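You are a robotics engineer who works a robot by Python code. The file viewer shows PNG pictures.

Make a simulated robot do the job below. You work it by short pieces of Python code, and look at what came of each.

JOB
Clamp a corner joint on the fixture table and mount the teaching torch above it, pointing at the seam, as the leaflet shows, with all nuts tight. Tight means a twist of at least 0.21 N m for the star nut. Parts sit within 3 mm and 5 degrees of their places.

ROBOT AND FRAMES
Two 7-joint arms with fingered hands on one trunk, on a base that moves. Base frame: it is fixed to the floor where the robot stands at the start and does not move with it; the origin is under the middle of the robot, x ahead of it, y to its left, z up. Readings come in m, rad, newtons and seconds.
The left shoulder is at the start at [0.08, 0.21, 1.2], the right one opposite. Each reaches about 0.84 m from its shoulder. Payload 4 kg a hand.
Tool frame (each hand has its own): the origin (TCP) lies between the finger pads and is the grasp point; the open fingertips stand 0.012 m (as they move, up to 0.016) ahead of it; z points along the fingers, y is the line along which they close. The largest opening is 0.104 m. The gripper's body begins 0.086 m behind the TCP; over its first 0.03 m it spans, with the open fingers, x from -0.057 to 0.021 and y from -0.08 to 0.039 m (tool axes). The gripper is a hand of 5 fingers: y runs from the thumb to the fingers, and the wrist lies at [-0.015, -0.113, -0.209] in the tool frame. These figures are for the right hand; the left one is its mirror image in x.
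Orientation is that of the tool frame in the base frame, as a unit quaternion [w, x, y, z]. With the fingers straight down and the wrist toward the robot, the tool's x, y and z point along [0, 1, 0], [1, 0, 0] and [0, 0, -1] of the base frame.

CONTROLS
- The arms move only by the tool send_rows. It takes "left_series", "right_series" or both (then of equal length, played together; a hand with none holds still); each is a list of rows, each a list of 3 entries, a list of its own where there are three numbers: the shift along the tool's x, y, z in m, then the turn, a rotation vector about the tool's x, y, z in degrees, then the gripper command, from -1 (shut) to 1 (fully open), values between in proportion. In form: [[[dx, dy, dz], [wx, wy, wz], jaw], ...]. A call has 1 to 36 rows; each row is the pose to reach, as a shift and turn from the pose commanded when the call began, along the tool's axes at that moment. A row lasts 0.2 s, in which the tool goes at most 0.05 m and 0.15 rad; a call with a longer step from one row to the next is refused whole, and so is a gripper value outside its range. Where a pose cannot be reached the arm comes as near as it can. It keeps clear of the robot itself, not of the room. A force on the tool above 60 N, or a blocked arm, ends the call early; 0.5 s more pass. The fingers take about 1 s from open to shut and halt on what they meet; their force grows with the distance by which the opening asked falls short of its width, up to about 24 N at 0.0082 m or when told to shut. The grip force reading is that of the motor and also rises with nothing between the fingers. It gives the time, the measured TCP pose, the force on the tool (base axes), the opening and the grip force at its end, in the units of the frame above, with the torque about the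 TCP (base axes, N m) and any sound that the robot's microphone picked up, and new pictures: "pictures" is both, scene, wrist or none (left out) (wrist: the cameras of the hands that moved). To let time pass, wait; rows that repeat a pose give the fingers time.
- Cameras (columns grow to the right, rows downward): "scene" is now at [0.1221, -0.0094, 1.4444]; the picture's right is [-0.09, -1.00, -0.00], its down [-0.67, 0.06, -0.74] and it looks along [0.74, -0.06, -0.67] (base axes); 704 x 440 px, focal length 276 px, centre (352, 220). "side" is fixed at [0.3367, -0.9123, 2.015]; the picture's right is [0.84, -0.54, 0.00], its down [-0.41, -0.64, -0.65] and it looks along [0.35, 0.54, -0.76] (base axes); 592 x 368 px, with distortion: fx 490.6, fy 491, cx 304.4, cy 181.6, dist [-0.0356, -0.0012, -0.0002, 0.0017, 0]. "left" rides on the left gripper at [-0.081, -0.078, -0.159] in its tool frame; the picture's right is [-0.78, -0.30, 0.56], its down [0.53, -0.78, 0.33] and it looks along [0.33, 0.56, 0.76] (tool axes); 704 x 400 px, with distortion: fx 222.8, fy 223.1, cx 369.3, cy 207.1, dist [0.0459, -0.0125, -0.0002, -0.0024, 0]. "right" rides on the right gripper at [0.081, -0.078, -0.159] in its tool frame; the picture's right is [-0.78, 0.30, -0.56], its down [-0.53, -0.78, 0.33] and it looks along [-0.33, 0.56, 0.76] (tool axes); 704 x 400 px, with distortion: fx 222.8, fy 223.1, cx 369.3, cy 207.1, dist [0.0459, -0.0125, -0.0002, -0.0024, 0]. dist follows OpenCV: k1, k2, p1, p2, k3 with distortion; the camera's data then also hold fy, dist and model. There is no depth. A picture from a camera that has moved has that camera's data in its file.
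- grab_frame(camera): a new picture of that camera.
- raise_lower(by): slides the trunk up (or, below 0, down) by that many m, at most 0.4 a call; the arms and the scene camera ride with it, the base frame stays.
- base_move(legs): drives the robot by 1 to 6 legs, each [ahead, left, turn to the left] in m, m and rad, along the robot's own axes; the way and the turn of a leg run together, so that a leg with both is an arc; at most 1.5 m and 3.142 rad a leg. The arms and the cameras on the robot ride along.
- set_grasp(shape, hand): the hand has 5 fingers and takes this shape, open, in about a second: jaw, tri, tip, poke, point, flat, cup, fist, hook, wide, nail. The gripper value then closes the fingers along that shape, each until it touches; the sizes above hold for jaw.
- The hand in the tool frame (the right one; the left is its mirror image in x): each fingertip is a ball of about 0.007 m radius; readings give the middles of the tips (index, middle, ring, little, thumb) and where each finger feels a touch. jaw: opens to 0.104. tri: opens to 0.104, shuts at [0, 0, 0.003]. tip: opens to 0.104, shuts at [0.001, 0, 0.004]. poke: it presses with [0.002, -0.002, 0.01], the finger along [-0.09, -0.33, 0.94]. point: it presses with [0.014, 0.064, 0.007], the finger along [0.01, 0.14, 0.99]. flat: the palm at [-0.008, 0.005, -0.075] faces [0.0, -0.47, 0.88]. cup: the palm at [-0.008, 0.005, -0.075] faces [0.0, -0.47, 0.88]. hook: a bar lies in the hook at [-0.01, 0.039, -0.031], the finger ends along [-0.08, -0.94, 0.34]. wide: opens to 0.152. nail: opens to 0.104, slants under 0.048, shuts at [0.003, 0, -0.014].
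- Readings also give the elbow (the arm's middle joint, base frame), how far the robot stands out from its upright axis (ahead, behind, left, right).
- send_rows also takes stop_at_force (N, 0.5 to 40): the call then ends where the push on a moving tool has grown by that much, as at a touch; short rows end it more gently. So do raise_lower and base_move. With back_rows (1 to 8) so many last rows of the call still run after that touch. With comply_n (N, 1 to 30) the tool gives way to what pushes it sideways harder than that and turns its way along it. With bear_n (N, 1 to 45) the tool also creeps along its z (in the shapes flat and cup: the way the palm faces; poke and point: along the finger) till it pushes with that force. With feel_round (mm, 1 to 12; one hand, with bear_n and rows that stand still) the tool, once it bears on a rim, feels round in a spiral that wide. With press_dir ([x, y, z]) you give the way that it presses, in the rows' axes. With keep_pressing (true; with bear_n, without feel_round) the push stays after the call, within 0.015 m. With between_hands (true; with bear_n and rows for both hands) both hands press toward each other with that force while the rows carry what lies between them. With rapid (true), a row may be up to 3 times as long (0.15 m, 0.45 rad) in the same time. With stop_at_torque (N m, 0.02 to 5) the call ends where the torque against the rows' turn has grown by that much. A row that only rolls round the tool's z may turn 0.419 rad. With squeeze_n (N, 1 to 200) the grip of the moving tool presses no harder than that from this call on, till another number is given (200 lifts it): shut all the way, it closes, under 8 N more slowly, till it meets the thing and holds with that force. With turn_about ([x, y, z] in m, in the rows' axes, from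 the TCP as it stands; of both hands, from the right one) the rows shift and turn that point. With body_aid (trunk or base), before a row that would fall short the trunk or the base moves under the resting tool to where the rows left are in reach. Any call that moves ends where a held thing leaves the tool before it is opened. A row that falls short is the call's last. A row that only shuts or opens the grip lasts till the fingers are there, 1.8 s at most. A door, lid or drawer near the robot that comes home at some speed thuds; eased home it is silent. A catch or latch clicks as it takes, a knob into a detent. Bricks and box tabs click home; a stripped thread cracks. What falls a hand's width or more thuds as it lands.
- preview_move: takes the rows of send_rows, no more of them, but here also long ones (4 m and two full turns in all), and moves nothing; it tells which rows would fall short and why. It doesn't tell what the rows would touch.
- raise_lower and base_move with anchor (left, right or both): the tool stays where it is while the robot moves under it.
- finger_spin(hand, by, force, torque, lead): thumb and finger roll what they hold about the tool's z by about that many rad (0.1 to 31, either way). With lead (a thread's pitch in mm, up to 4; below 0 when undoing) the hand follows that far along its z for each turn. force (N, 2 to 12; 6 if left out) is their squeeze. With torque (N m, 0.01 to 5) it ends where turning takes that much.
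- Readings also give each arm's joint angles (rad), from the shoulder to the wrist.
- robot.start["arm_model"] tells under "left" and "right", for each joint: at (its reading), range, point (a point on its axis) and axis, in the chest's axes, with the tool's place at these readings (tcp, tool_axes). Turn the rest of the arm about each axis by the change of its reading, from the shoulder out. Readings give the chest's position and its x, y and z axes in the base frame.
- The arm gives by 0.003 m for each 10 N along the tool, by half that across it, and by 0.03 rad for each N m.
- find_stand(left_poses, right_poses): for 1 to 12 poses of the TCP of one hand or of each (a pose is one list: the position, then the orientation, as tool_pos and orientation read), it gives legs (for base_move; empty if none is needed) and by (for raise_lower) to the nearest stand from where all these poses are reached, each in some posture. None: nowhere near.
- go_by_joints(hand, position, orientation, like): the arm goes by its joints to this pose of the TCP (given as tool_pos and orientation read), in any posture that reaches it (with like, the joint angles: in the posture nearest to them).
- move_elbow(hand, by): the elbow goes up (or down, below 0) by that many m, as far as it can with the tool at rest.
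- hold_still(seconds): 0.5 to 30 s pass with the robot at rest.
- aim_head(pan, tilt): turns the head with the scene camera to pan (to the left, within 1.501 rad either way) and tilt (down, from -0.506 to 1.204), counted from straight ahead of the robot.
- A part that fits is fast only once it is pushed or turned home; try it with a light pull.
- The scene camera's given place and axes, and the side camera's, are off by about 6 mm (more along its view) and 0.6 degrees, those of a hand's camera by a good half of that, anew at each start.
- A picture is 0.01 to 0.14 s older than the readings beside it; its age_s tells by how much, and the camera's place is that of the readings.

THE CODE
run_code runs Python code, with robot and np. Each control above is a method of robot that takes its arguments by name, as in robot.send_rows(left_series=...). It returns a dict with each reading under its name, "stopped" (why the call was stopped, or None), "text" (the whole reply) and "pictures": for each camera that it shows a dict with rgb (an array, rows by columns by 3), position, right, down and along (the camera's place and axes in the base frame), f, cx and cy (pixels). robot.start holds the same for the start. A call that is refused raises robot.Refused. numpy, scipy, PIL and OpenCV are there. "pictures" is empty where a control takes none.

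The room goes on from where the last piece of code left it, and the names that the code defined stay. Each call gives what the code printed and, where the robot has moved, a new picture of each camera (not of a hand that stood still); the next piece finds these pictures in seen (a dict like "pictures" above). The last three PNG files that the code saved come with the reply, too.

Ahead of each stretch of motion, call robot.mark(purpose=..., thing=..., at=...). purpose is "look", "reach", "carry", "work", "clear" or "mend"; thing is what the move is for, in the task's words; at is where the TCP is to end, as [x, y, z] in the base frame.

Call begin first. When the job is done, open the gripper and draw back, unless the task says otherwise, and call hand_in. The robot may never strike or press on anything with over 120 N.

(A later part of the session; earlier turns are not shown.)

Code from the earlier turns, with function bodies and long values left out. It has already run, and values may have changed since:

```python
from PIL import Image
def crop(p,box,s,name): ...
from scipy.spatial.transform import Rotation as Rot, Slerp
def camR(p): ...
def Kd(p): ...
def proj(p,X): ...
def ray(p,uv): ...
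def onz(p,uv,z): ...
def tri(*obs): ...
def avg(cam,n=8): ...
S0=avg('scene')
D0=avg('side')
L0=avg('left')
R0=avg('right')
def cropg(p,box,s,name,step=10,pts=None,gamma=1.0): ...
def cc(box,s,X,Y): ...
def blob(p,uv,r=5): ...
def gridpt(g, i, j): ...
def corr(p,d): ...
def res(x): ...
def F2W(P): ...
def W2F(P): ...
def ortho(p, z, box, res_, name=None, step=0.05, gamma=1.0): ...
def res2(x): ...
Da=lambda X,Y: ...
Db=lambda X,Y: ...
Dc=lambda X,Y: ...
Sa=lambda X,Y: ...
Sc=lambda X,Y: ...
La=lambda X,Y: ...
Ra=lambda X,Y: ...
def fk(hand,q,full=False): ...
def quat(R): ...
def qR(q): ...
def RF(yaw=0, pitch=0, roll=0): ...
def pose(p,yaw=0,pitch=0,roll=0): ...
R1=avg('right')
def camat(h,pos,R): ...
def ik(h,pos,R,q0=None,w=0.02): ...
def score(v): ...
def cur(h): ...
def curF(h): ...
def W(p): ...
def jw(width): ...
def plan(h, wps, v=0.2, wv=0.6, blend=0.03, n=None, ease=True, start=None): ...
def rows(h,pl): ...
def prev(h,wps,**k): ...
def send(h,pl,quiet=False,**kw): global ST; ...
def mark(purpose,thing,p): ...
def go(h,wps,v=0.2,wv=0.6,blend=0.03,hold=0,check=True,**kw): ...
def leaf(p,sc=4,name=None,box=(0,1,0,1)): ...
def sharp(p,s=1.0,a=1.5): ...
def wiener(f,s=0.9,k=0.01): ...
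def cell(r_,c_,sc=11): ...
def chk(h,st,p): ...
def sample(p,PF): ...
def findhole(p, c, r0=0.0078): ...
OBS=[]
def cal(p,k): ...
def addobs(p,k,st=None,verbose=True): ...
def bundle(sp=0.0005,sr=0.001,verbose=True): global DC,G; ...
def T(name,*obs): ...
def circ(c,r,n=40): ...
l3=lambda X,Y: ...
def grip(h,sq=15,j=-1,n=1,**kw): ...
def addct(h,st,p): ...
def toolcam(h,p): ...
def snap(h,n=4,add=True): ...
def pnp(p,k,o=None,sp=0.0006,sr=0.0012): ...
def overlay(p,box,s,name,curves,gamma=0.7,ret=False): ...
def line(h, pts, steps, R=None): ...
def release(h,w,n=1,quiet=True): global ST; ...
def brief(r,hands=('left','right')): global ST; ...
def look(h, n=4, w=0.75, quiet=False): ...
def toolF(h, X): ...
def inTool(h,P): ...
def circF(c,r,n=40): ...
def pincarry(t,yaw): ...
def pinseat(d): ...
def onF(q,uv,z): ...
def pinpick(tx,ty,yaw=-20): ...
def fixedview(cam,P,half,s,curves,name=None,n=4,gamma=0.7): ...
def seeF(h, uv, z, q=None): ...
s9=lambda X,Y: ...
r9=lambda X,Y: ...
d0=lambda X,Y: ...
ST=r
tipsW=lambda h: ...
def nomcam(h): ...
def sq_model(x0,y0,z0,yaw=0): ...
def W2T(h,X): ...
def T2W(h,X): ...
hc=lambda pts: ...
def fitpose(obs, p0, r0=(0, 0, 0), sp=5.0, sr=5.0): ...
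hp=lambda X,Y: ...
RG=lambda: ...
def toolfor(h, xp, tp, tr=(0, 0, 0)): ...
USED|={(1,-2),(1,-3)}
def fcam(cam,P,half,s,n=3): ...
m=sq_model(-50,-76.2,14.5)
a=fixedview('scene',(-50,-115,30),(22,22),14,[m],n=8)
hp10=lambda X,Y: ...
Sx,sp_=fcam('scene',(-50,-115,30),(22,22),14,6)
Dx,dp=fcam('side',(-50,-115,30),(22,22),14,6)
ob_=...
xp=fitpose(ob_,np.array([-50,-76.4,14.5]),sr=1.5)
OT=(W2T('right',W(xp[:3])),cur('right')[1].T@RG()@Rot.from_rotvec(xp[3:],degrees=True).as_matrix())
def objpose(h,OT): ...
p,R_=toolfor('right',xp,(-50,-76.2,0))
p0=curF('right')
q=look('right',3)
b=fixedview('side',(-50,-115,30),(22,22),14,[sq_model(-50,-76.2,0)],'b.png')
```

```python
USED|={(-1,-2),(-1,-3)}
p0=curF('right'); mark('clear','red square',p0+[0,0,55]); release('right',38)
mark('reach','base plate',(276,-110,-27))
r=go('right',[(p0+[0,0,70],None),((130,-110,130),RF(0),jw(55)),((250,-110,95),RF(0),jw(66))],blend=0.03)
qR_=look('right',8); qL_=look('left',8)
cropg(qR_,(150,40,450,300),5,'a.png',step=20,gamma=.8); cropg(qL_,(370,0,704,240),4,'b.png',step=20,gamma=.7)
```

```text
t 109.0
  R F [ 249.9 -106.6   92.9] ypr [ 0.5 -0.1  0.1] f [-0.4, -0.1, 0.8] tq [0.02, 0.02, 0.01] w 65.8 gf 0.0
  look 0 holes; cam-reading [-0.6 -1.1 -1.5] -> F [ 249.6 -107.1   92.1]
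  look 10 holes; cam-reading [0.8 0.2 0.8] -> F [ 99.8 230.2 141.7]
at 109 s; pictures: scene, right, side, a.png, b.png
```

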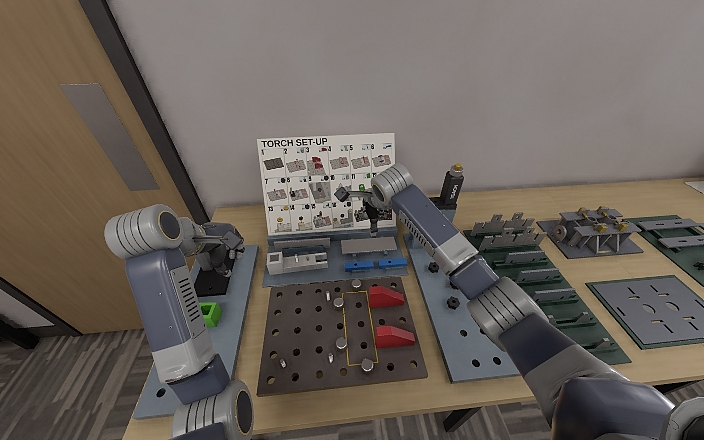

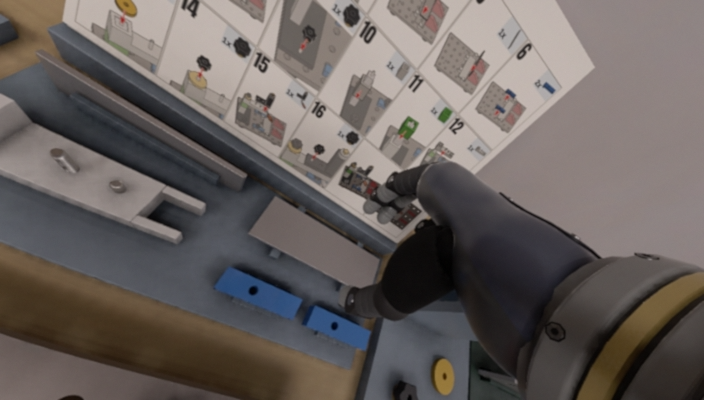

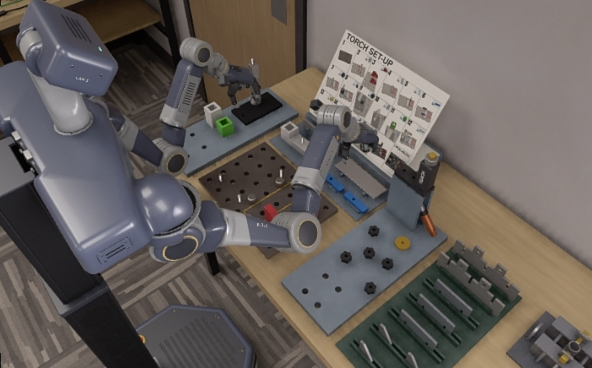

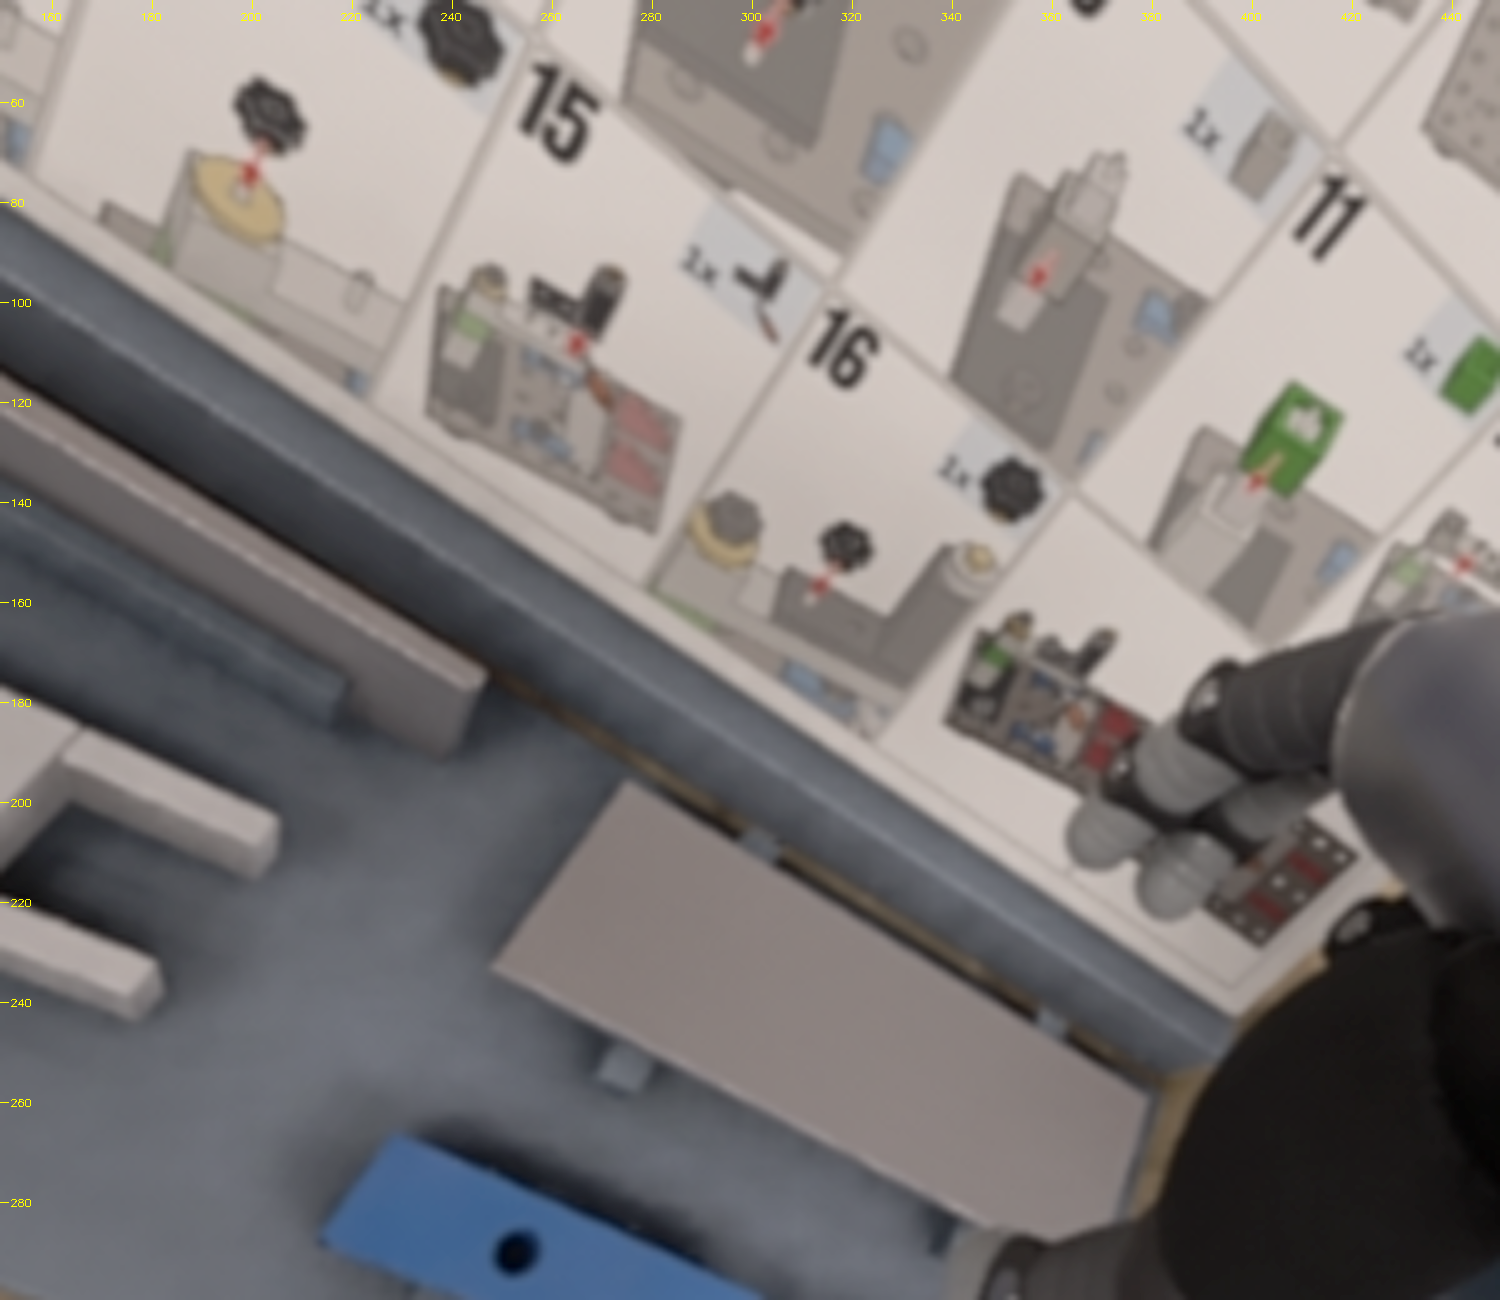

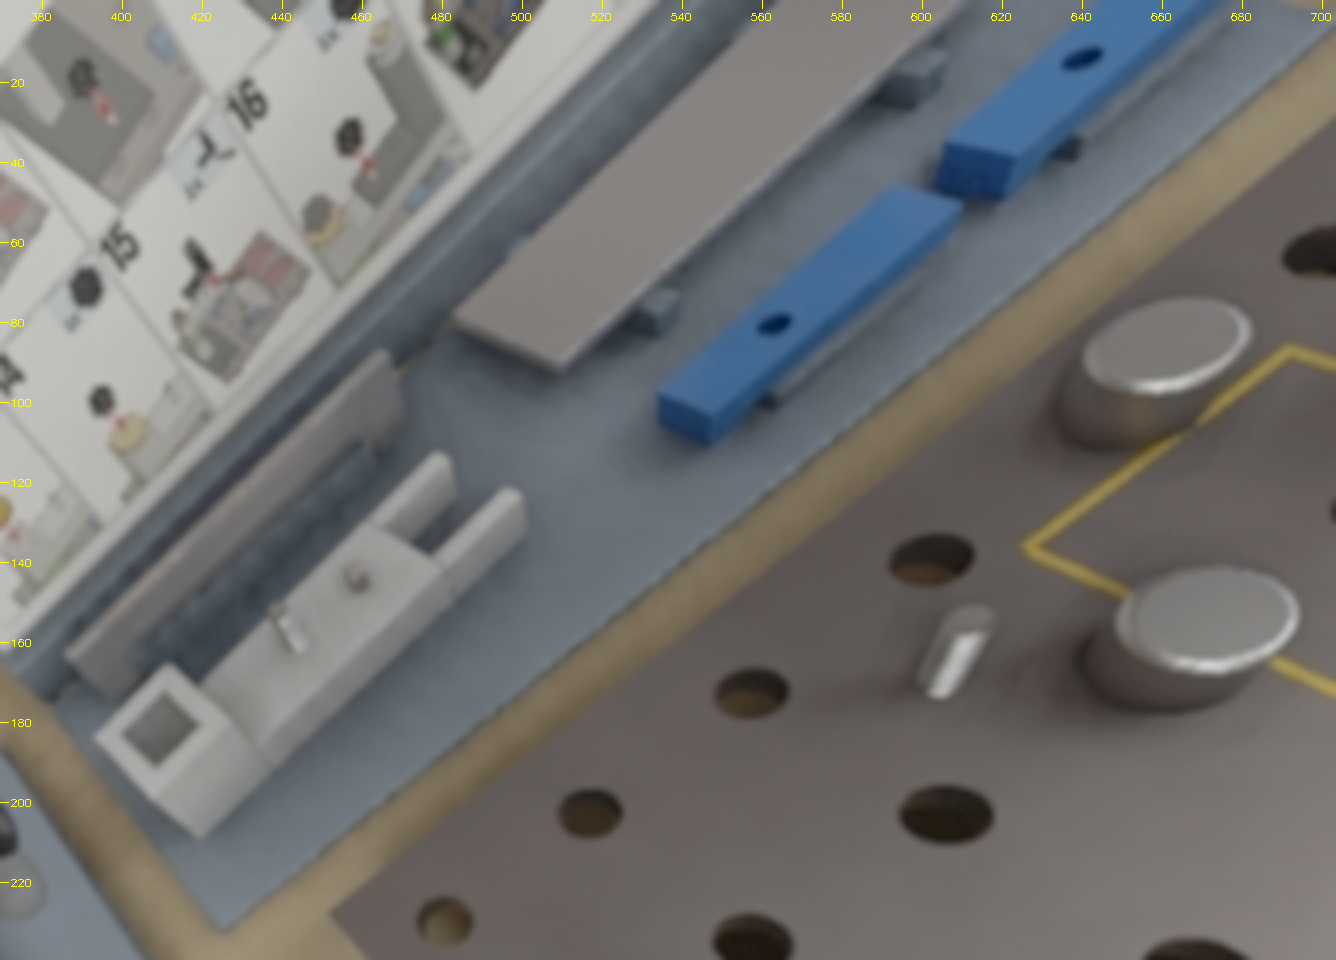

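```python
S=cal(S0,'S');D=cal(D0,'D');L=pnp(L0,'L',OBS[2]);Rr=pnp(R0,'R',OBS[3])
rr=lambda X,Y:(qR_,cc((150,40),5,X,Y)); ll=lambda X,Y:(qL_,cc((370,0),4,X,Y))
T('bp fl',Db(612,329),rr(624,778),ll(453,317))
T('bp nl',Db(527,386),rr(492,965),ll(559,361))
T('bp nl bottom',rr(490,970),ll(557,373))
T('bp fr',Db(890,556),rr(1150,1099),La(700,166))
T('bp nr',Db(800,617),La(760,197),Ra(810,290))
T('up top r near',rr(477,689),ll(390,353))
T('up top l near',Db(303,66),ll(78,661))
T('up bot r near',rr(443,757),Db(546,315))
T('strap1 hole',Db(498,482),rr(516,1253),ll(774,324))
T('strap2 hole',Db(656,623),ll(1083,58),(qR_,(335,326)))
T('strap1 fl',rr(396,1135),ll(658,398),Db(463,430))
T('strap1 nl',rr(322,1232),ll(711,417),Db(429,452))
T('strap1 fr',ll(895,184),Db(594,545),(qR_,(303.5,299.5)))
T('strap1 nr',ll(966,205),Db(560,567),(qR_,(294,317)))
T('support near',rr(625,1068),ll(658,298))
print('ledge top edge'); 
a=ray(qR_,[cc((150,40),5,100,335),cc((150,40),5,1100,1003)]); b=ray(qL_,[cc((370,0),4,100,620),cc((370,0),4,690,60)])
n1=np.cross(*a); n2=np.cross(*b); A=np.array([n1,n2,RG()[:,1]]); 
print(W2F(np.linalg.solve(A,[n1@qR_['position'],n2@qL_['position'],RG()[:,1]@W((0,-50,0))]))*1000)
print('ledge bottom', onF(qR_,[cc((150,40),5,600,728),cc((150,40),5,1000,990)],-55))
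print('tray corner',onF(qL_,[cc((370,0),4,225,931)],-52)); T('tray nl',ll(225,931),Db(65,213))
ortho(qR_,-0.030,(0.17,0.35,-0.23,0.03),0.0002,'a.png',step=0.01)
```

```text
bp fl [303.9 -22.3 -30.5]  res [ 0.1 -0.2 -0.1  0.3  0.   0.2]
bp nl [249.6 -23.7 -30.2]  res [-0.2 -0.1  1.  -0.3  0.3  0.4]
bp nl bottom [249.4 -22.8 -34.8]  res [-0.  -0.6  0.5 -0. ]
bp fr [ 304.  -197.5  -30.5]  res [-0.1  0.2  0.1  0.1 -0.3 -0.1]
bp nr [ 250.9 -196.1  -30.9]  res [-0.2  0.1 -0.3 -0.6 -0.2  0.4]
up top r near [293.5  12.1  -7.7]  res [-0.  0. -0. -0.]
up top l near [290.7 184.3  -8.2]  res [ 0.  -0.1  0.1  0.1]
up bot r near [293.2  12.9 -44.6]  res [ 1.6 -0.8 -0.6  0.2]
strap1 hole [199.7 -60.  -27.6]  res [-0.2  0.   0.7 -0.7  0.4 -0. ]
strap2 hole [ 199.2 -162.   -27. ]  res [-0.1  0.1  0.8 -0.6 -0.3 -0.7]
strap1 fl [209.8 -26.8 -30.2]  res [-0.9 -0.1  0.  -0.4  0.1  0.1]
strap1 nl [189.5 -27.  -29.3]  res [-0.1  0.1 -0.   0.1  0.1 -0. ]
strap1 fr [ 210.2 -113.   -28.6]  res [ 0.8 -0.1  0.3 -0.1 -0.7 -0.1]
strap1 nr [ 190.  -112.6  -29.5]  res [-1.1 -0.4  0.1  0.2 -0.7  1. ]
support near [243.2 -59.1 -33.5]  res [-0.1 -0.5  0.5 -0.1]
ledge top edge
[339.8613 -50.     -54.9353]
ledge bottom [[ 325.334    -9.1658  -55.    ]
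 [ 320.8291 -147.6572  -55.    ]]
tray corner [[165.1885 212.4677 -52.    ]]
tray nl [165.5 212.2 -50.7]  res [-0.3 -0.4 -0.2  0.1]
at 109 s; pictures: a.png
```

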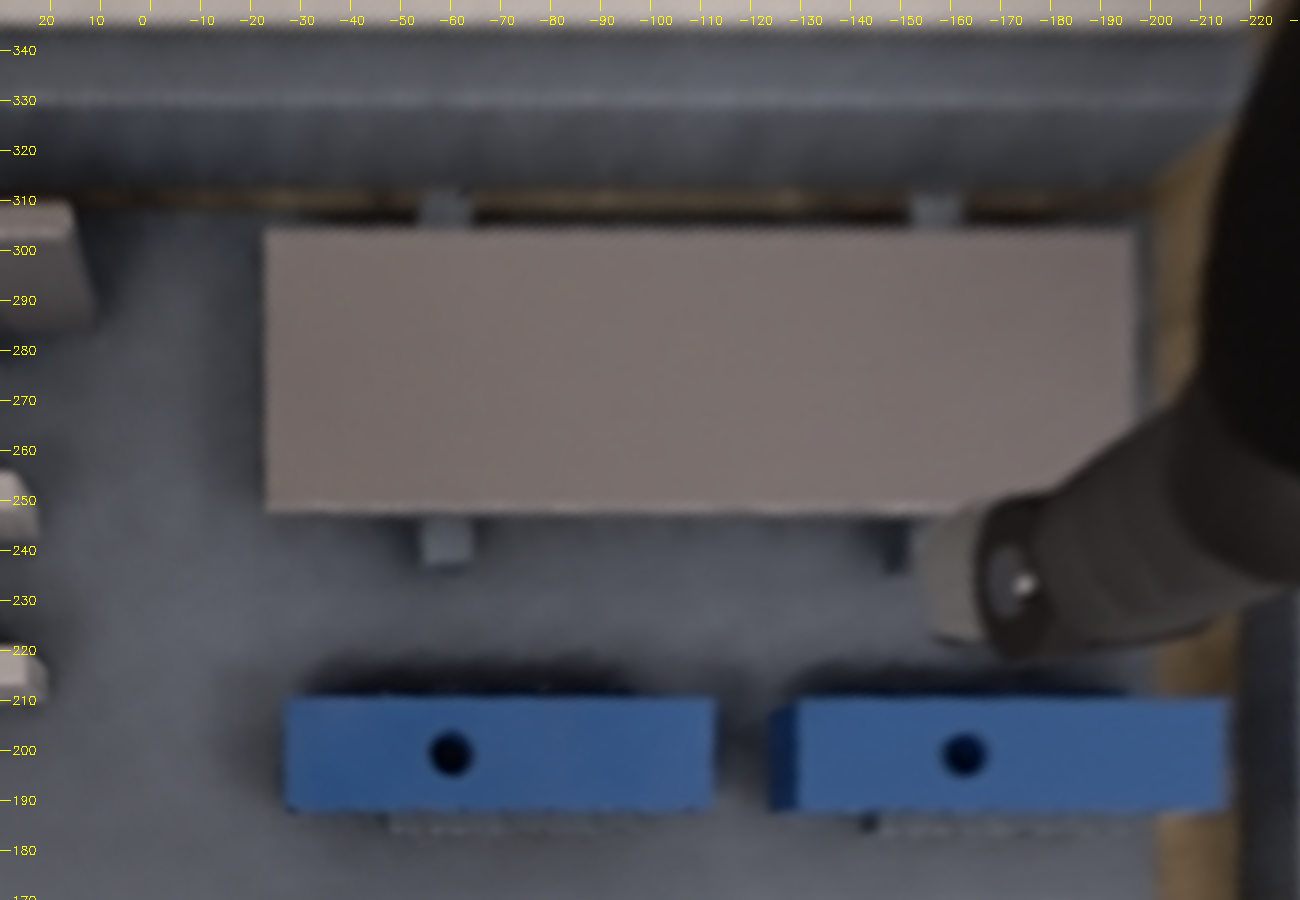

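```python
tc=toolcam('right',R1)
def onx(c,uv,x_):
    v=ray(c,uv); t=(x_-c['position'][0])/v[:,0]; return c['position']+v*t[:,None]
print(np.array(ST['right_fingertips'])*1000)
print('DIP,PIP',onx(tc,[cc((150,40),5,1120,775),cc((150,40),5,1207,697)],0.016)*1000)
print('thumb IP',onx(tc,[(350,298)],0.009)*1000)
prev('right',[((275,-110,-28),RF(0))])
prev('right',[((200,-100,100),RF(20)),((0,-40,100),RF(90)),((0,-40,8),RF(90))])
```

```text
[[  8.8  39.9   4.1]
 [ -8.7  40.    3.8]
 [-24.7  -6.6 -55.4]
 [-36.5  -7.5 -62. ]
 [  0.2 -39.7   3.4]]
DIP,PIP [[ 16.      42.0367 -10.2298]
 [ 16.      48.2879 -32.362 ]]
thumb IP [[  9.     -46.9261 -18.3391]]
6 every row is in reach
right fingertips at the last pose, as now bent (base frame): [[1.062, -0.169, 0.872], [1.064, -0.187, 0.872], [1.019, -0.208, 0.932], [1.019, -0.22, 0.938], [0.983, -0.186, 0.873]]
18 every row is in reach
right fingertips at the last pose, as now bent (base frame): [[0.729, -0.103, 0.907], [0.747, -0.101, 0.908], [0.768, -0.146, 0.968], [0.78, -0.146, 0.974], [0.746, -0.181, 0.909]]
at 109 s; pictures: scene, side
```

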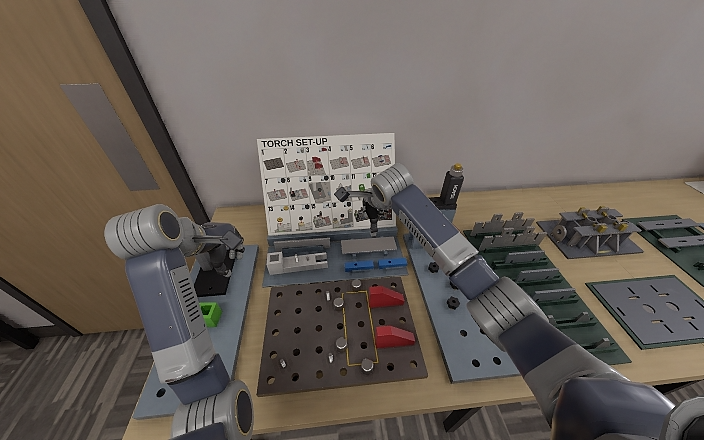

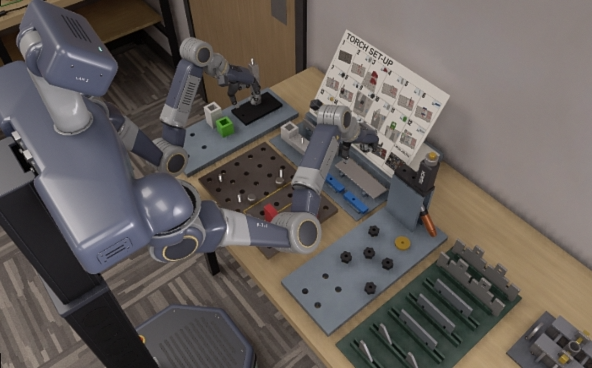

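```python
def box(c,size,yaw=0,n=8,rv=None):
    # wire box; c = centre of the bottom face (mm F)
    a,b,h_=size[0]/2,size[1]/2,size[2]; P=[]
    for t in np.linspace(-1,1,n):
        for s1 in (-1,1):
            for z_ in (0,h_): P+= [(a*t,b*s1,z_),(a*s1,b*t,z_)]
    for t in np.linspace(0,1,4)[1:-1]:
        P+=[(a*s1,b*s2,h_*t) for s1 in(-1,1) for s2 in (-1,1)]
    Rm=Rot.from_euler('z',yaw,degrees=True) if rv is None else Rot.from_rotvec(rv,degrees=True)
    return W(np.array(P)@Rm.as_matrix().T+c)
r=go('right',[((274,-110,40),RF(0),jw(63)),((275.5,-110,-10),RF(0))],v=0.12,blend=0.02)
q=look('right',4)
overlay(q,(230,130,450,340),5,'a.png',[box((277,-109.8,-35.3),(54.4,174,5),n=20),tipsW('right')])
```

```text
t 110.9
  R F [ 276.7 -111.3  -11.2] ypr [-0.   0.2 -0. ] f [-0.3, -0.6, 0.3] tq [0.0, -0.01, 0.03] w 64.2 gf 0.0
  look 0 holes; cam-reading [-1.   1.  -0.6] -> F [ 276.2 -110.7  -11.5]
at 111 s; pictures: scene, right, side, a.png
```

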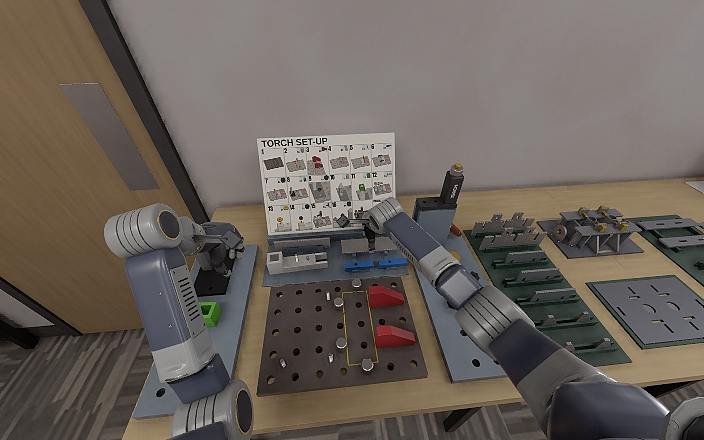

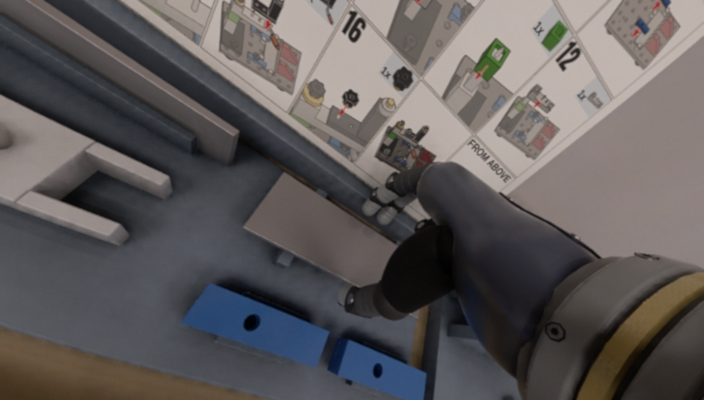

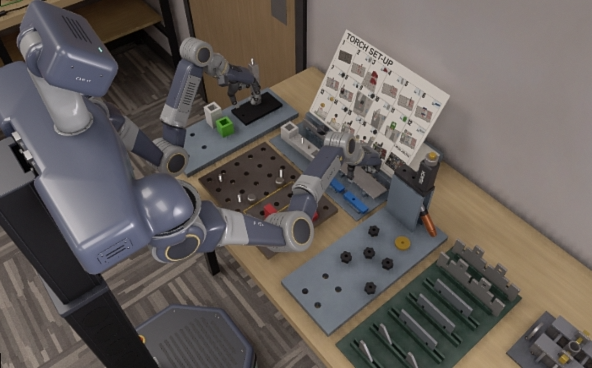

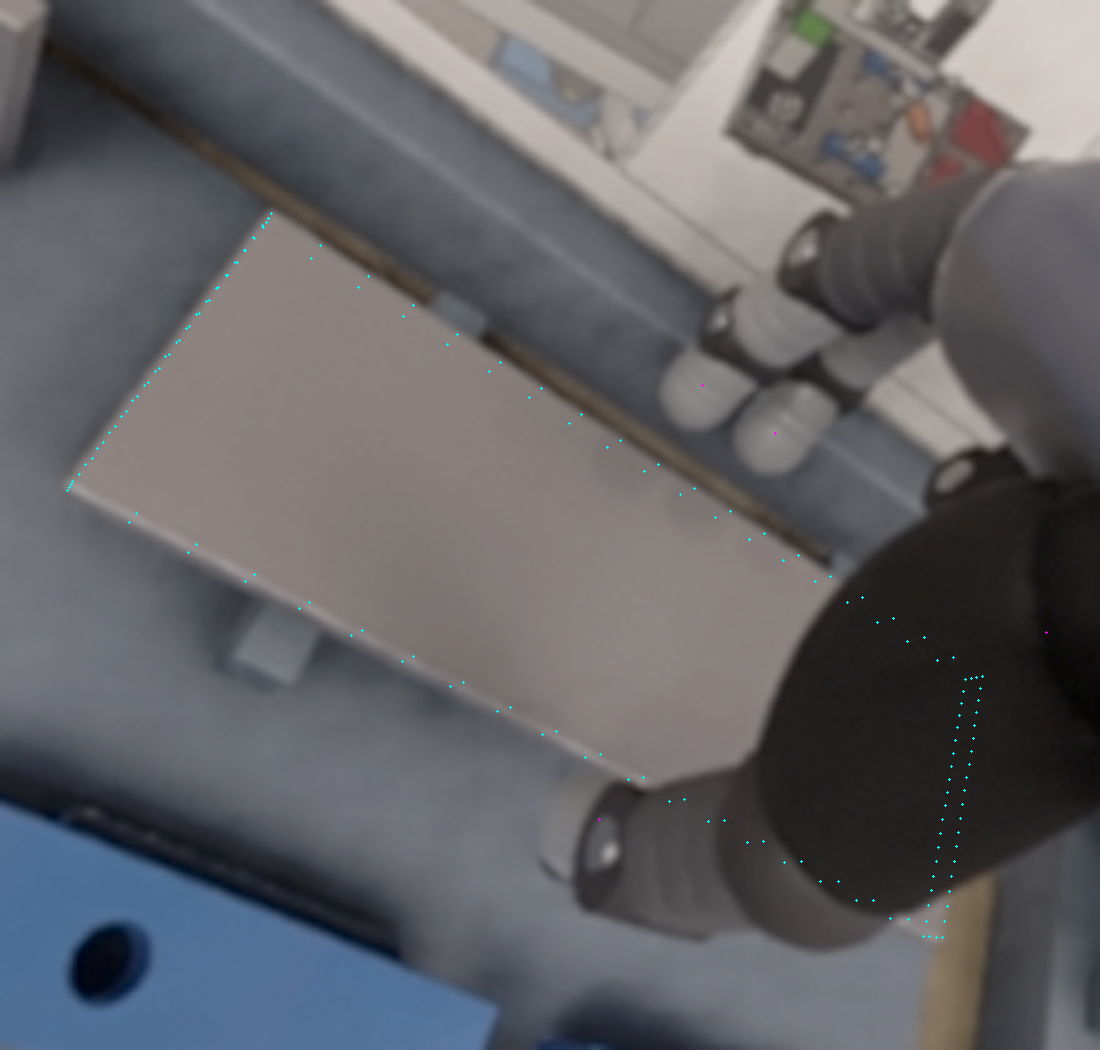

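```python
r=send('right',line('right',[(276,-110,-28.8)],[4.5]),stop_at_force=4)
r=grip('right',20)
q=look('right',4); BP0=curF('right')
overlay(q,(230,130,450,340),4,'a.png',[box((277,-109.8,-35.3),(54.4,174,5),n=20),tipsW('right')])
```

```text
t 112.3 STOP: stopped in row 4 (right hand): the force on the tool changed by as much as was asked; the commanded pose now l
  R F [ 274.9 -109.7  -21. ] ypr [-0.2  0.6 -0.1] f [-2.8, -0.3, 1.8] tq [0.0, -0.08, -0.02] w 62.9 gf 0.0
  > right_touch: [-, [-0.0094, 0.0498, -0.0008], -, -, -]
t 113.8
  R F [ 277.6 -110.6  -19.3] ypr [-0.1  0.6 -0.1] f [1.3, -0.8, 4.8] tq [0.04, -0.01, -0.03] w 43.2 gf 8.0
  > right_touch: [[0.0089, 0.0283, 0.0103], [-0.0051, 0.0296, 0.0113], -, -, [-0.002, -0.026, 0.0104]]
  tips [[7.7, 28.1, 4.0], [-9.4, 30.3, 3.6], [-0.3, -25.5, 2.7]]
  look 0 holes; cam-reading [-1.9  0.   0.1] -> F [ 276.6 -110.5  -19.3]
at 114 s; pictures: scene, right, side, a.png
```

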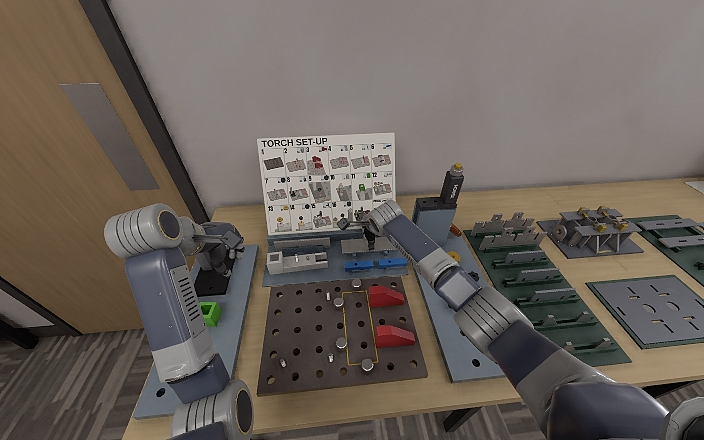

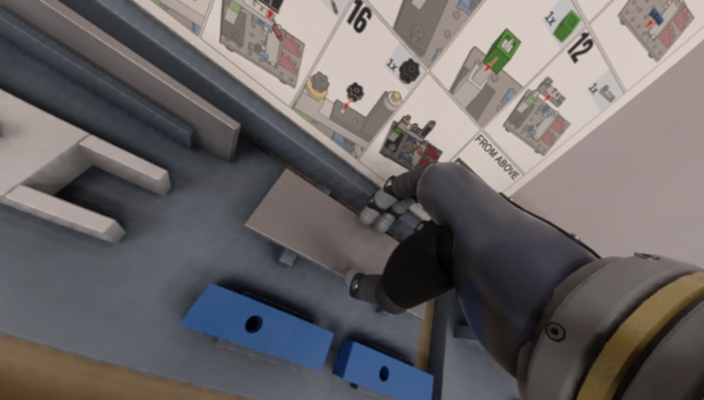

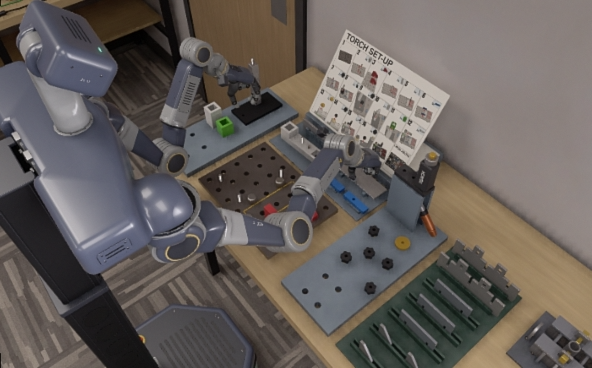

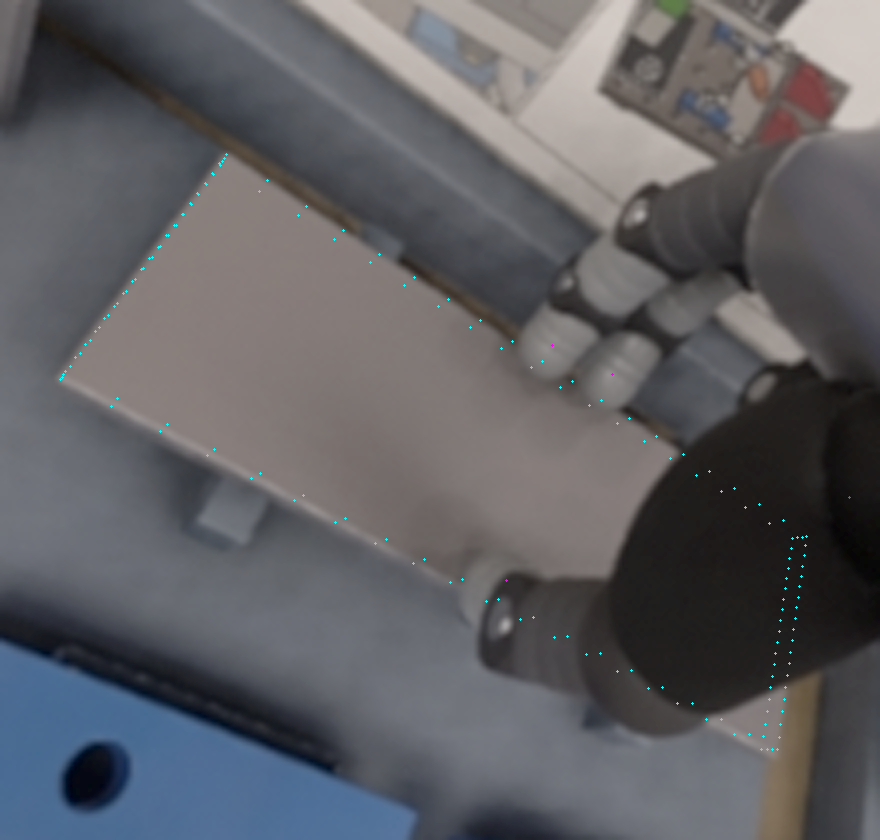

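```python
mark('mend','base plate',(274.5,-110,-28.8))
p0,R0_=cur('right'); pl=[(W((275.5,-110,-17)),RF(0),jw(52)),(W((274.8,-110,-17)),RF(0),jw(60.5)),(W((274.8,-110,-17)),RF(0),jw(60.5)),(W((274.8,-110,-17)),RF(0),jw(60.5))]
r=send('right',pl); q=look('right',4)
print(np.round(W2F(tipsW('right'))*1000,1)[[0,1,4]])
tc=toolcam('right',R1)
overlay(q,(320,170,420,320),6,'a.png',[box((277,-109.8,-35.3),(54.4,174,5),n=20),tipsW('right')])
```

```text
t 115.2
  R F [ 273.2 -108.9  -18.6] ypr [-0.  -0.6  0.1] f [0.3, 0.0, 0.4] tq [0.0, 0.01, -0.01] w 60.2 gf 0.0
  look 0 holes; cam-reading [-0.2 -1.2  0.3] -> F [ 273.1 -109.5  -18.5]
[[ 309.9  -99.7  -22.9]
 [ 309.8 -117.8  -22.6]
 [ 233.8 -109.7  -20.4]]
at 115 s; pictures: scene, right, side, a.png
```

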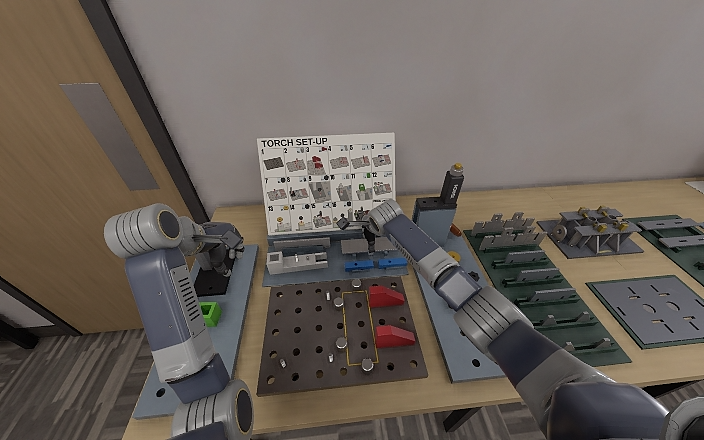

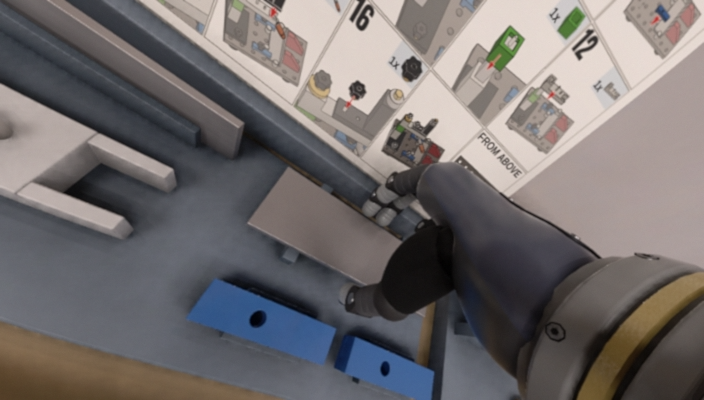

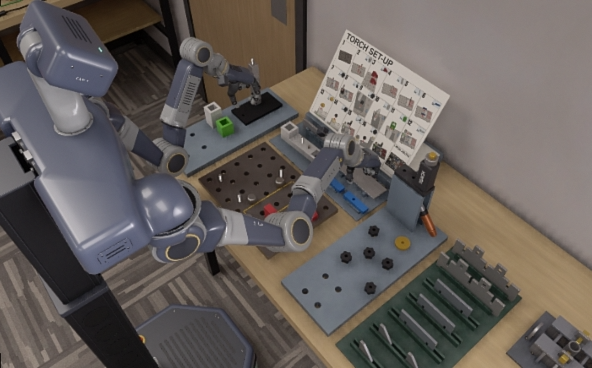

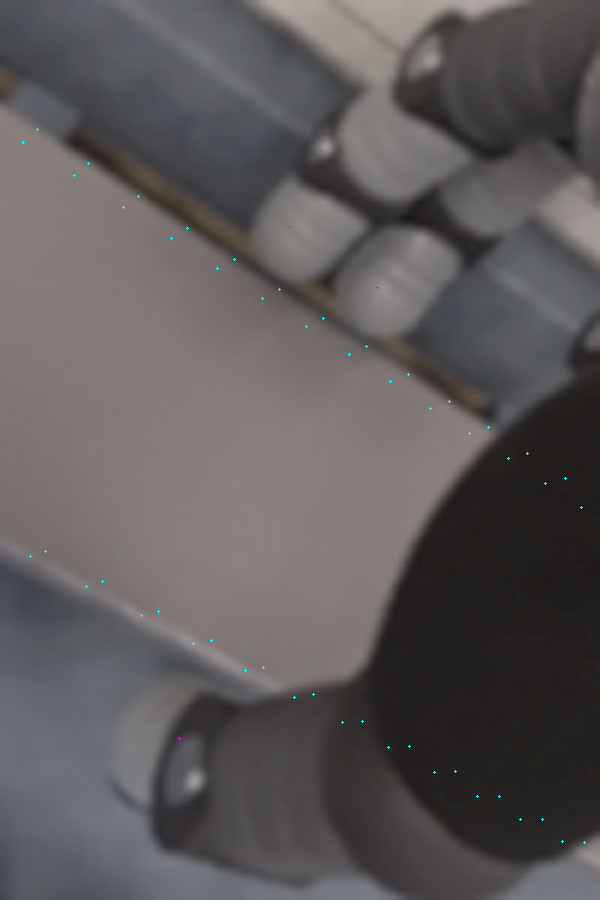

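```python
r=send('right',line('right',[(275.3,-109.8,-20.5),(275.3,-109.8,-29)],[2,2.5],R=RF(0,0.3)),stop_at_force=6)
q=look('right',3); print(np.round(W2F(tipsW('right'))*1000,1)[[0,1,4]])
if curF('right')[2]<-27:
    r=grip('right',20)
    q=look('right',4); BP0=curF('right')
overlay(q,(230,130,450,340),4,'a.png',[box((277,-109.8,-35.3),(54.4,174,5),n=20),tipsW('right')])
```

```text
t 116.8 STOP: stopped in row 5 (right hand): the force on the tool changed by as much as was asked; the commanded pose now l
  R F [ 276.3 -110.6  -21.3] ypr [ 0.1  1.  -0.1] f [-3.5, -1.6, 3.0] tq [-0.03, -0.18, -0.08] w 58.9 gf 0.1
  > right_touch: [-, [-0.0075, 0.0487, -0.0007], -, -, -]
  look 0 holes; cam-reading [-0.1  0.8  0.8] -> F [ 276.3 -110.2  -20.9]
[[ 313.3 -100.3  -24.4]
 [ 311.3 -119.6  -24.1]
 [ 237.2 -110.6  -23.9]]
at 117 s; pictures: scene, right, side, a.png
```

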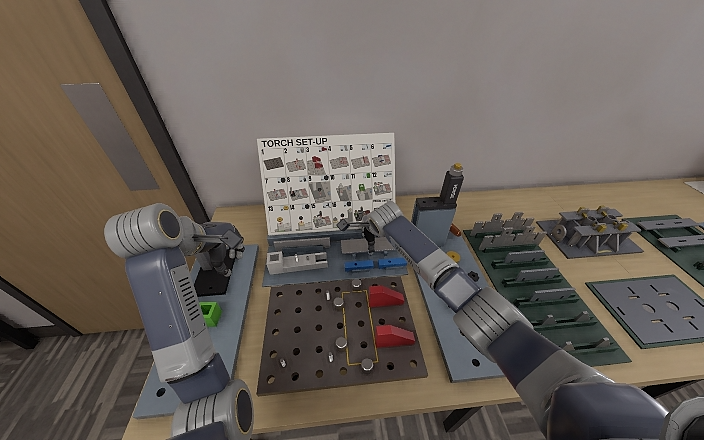

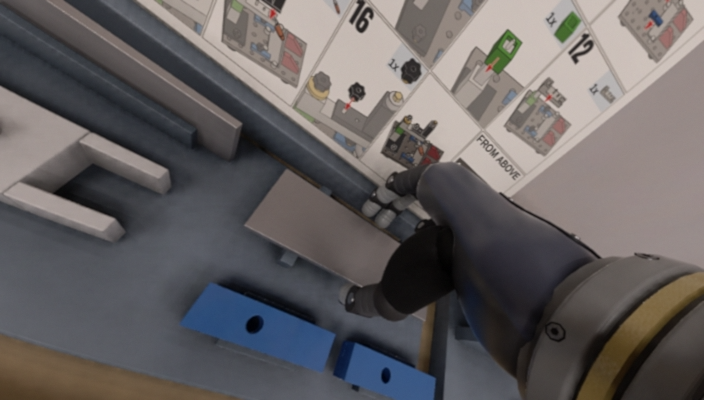

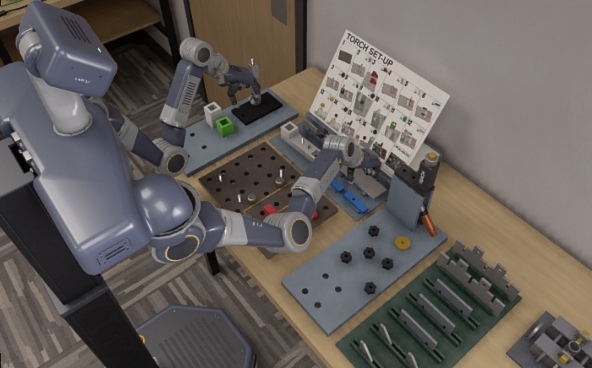

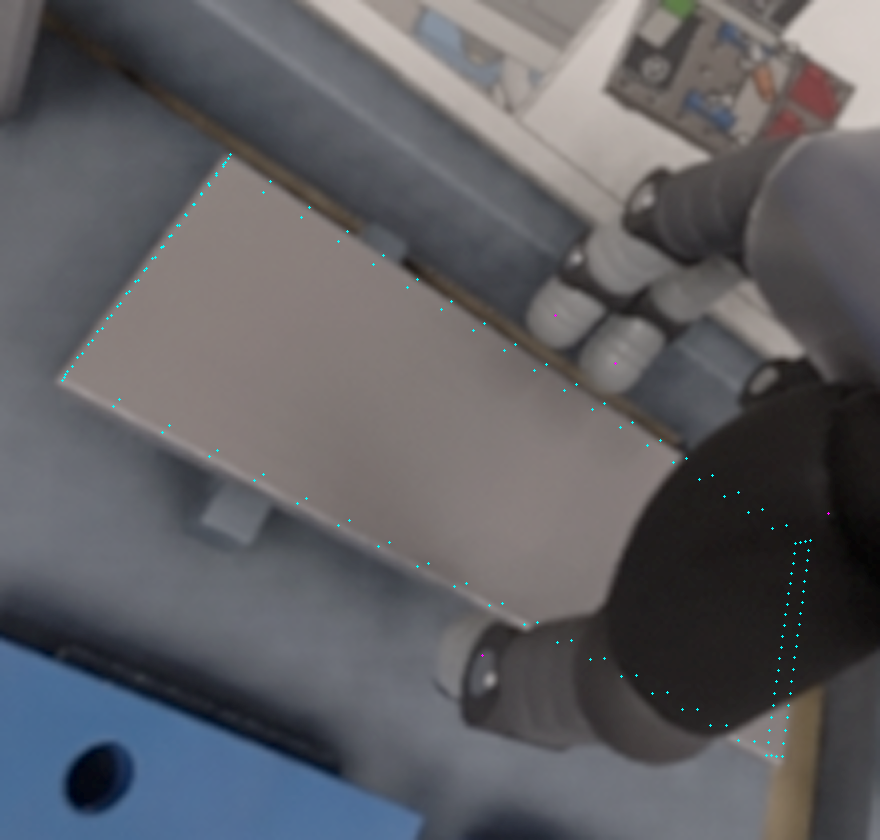

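```python
q=look('right',8)
a=overlay(q,(265,230,315,280),12,None,[],gamma=.6); b=overlay(q,(300,170,350,220),12,None,[],gamma=.6)
c=overlay(qL_,(510,50,560,100),12,None,[],gamma=.6)
Image.fromarray(np.hstack([a,b,c])).save('a.png')
```

```text
look 0 holes; cam-reading [-0.   0.4  0.4] -> F [ 276.3 -110.   -20.7]
at 117 s; pictures: a.png
```

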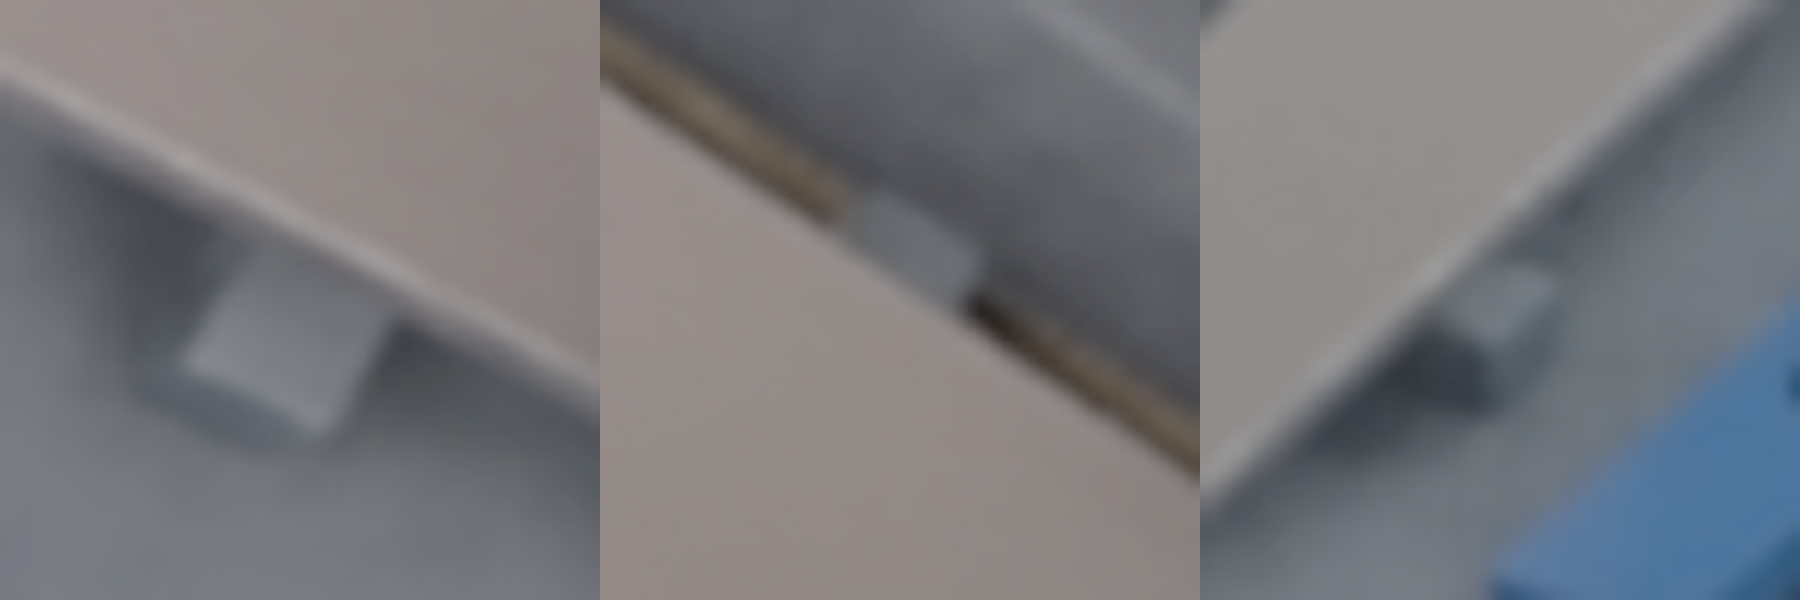

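```python
mark('mend','base plate',(269.5,-110,-28.6))
r=send('right',line('right',[(273.2,-110,-22.6),(266.5,-110,-24.0)],[1.8,1.7],R=RF(0,0.3)))
q=look('right',4); print(np.round(W2F(tipsW('right'))*1000,1)[[0,1,4]])
overlay(q,(230,130,450,340),4,'a.png',[box((271,-109.8,-35.3),(54.4,174,5),n=20),tipsW('right')])
```

```text
t 119.0
  R F [ 267.6 -110.   -24.8] ypr [ 0.1 -0.2 -0.1] f [1.6, 1.0, -0.2] tq [-0.02, -0.01, 0.05] w 60.0 gf 0.0
  > right_touch: [[0.0086, 0.0311, 0.0038], [-0.0095, 0.0314, 0.0034], -, -, -]
  look 0 holes; cam-reading [-0.6 -0.  -0.5] -> F [ 267.3 -110.   -25. ]
[[ 304.1 -100.1  -29.3]
 [ 305.7 -119.1  -28.9]
 [ 228.1 -110.4  -27.2]]
at 119 s; pictures: scene, right, side, a.png
```

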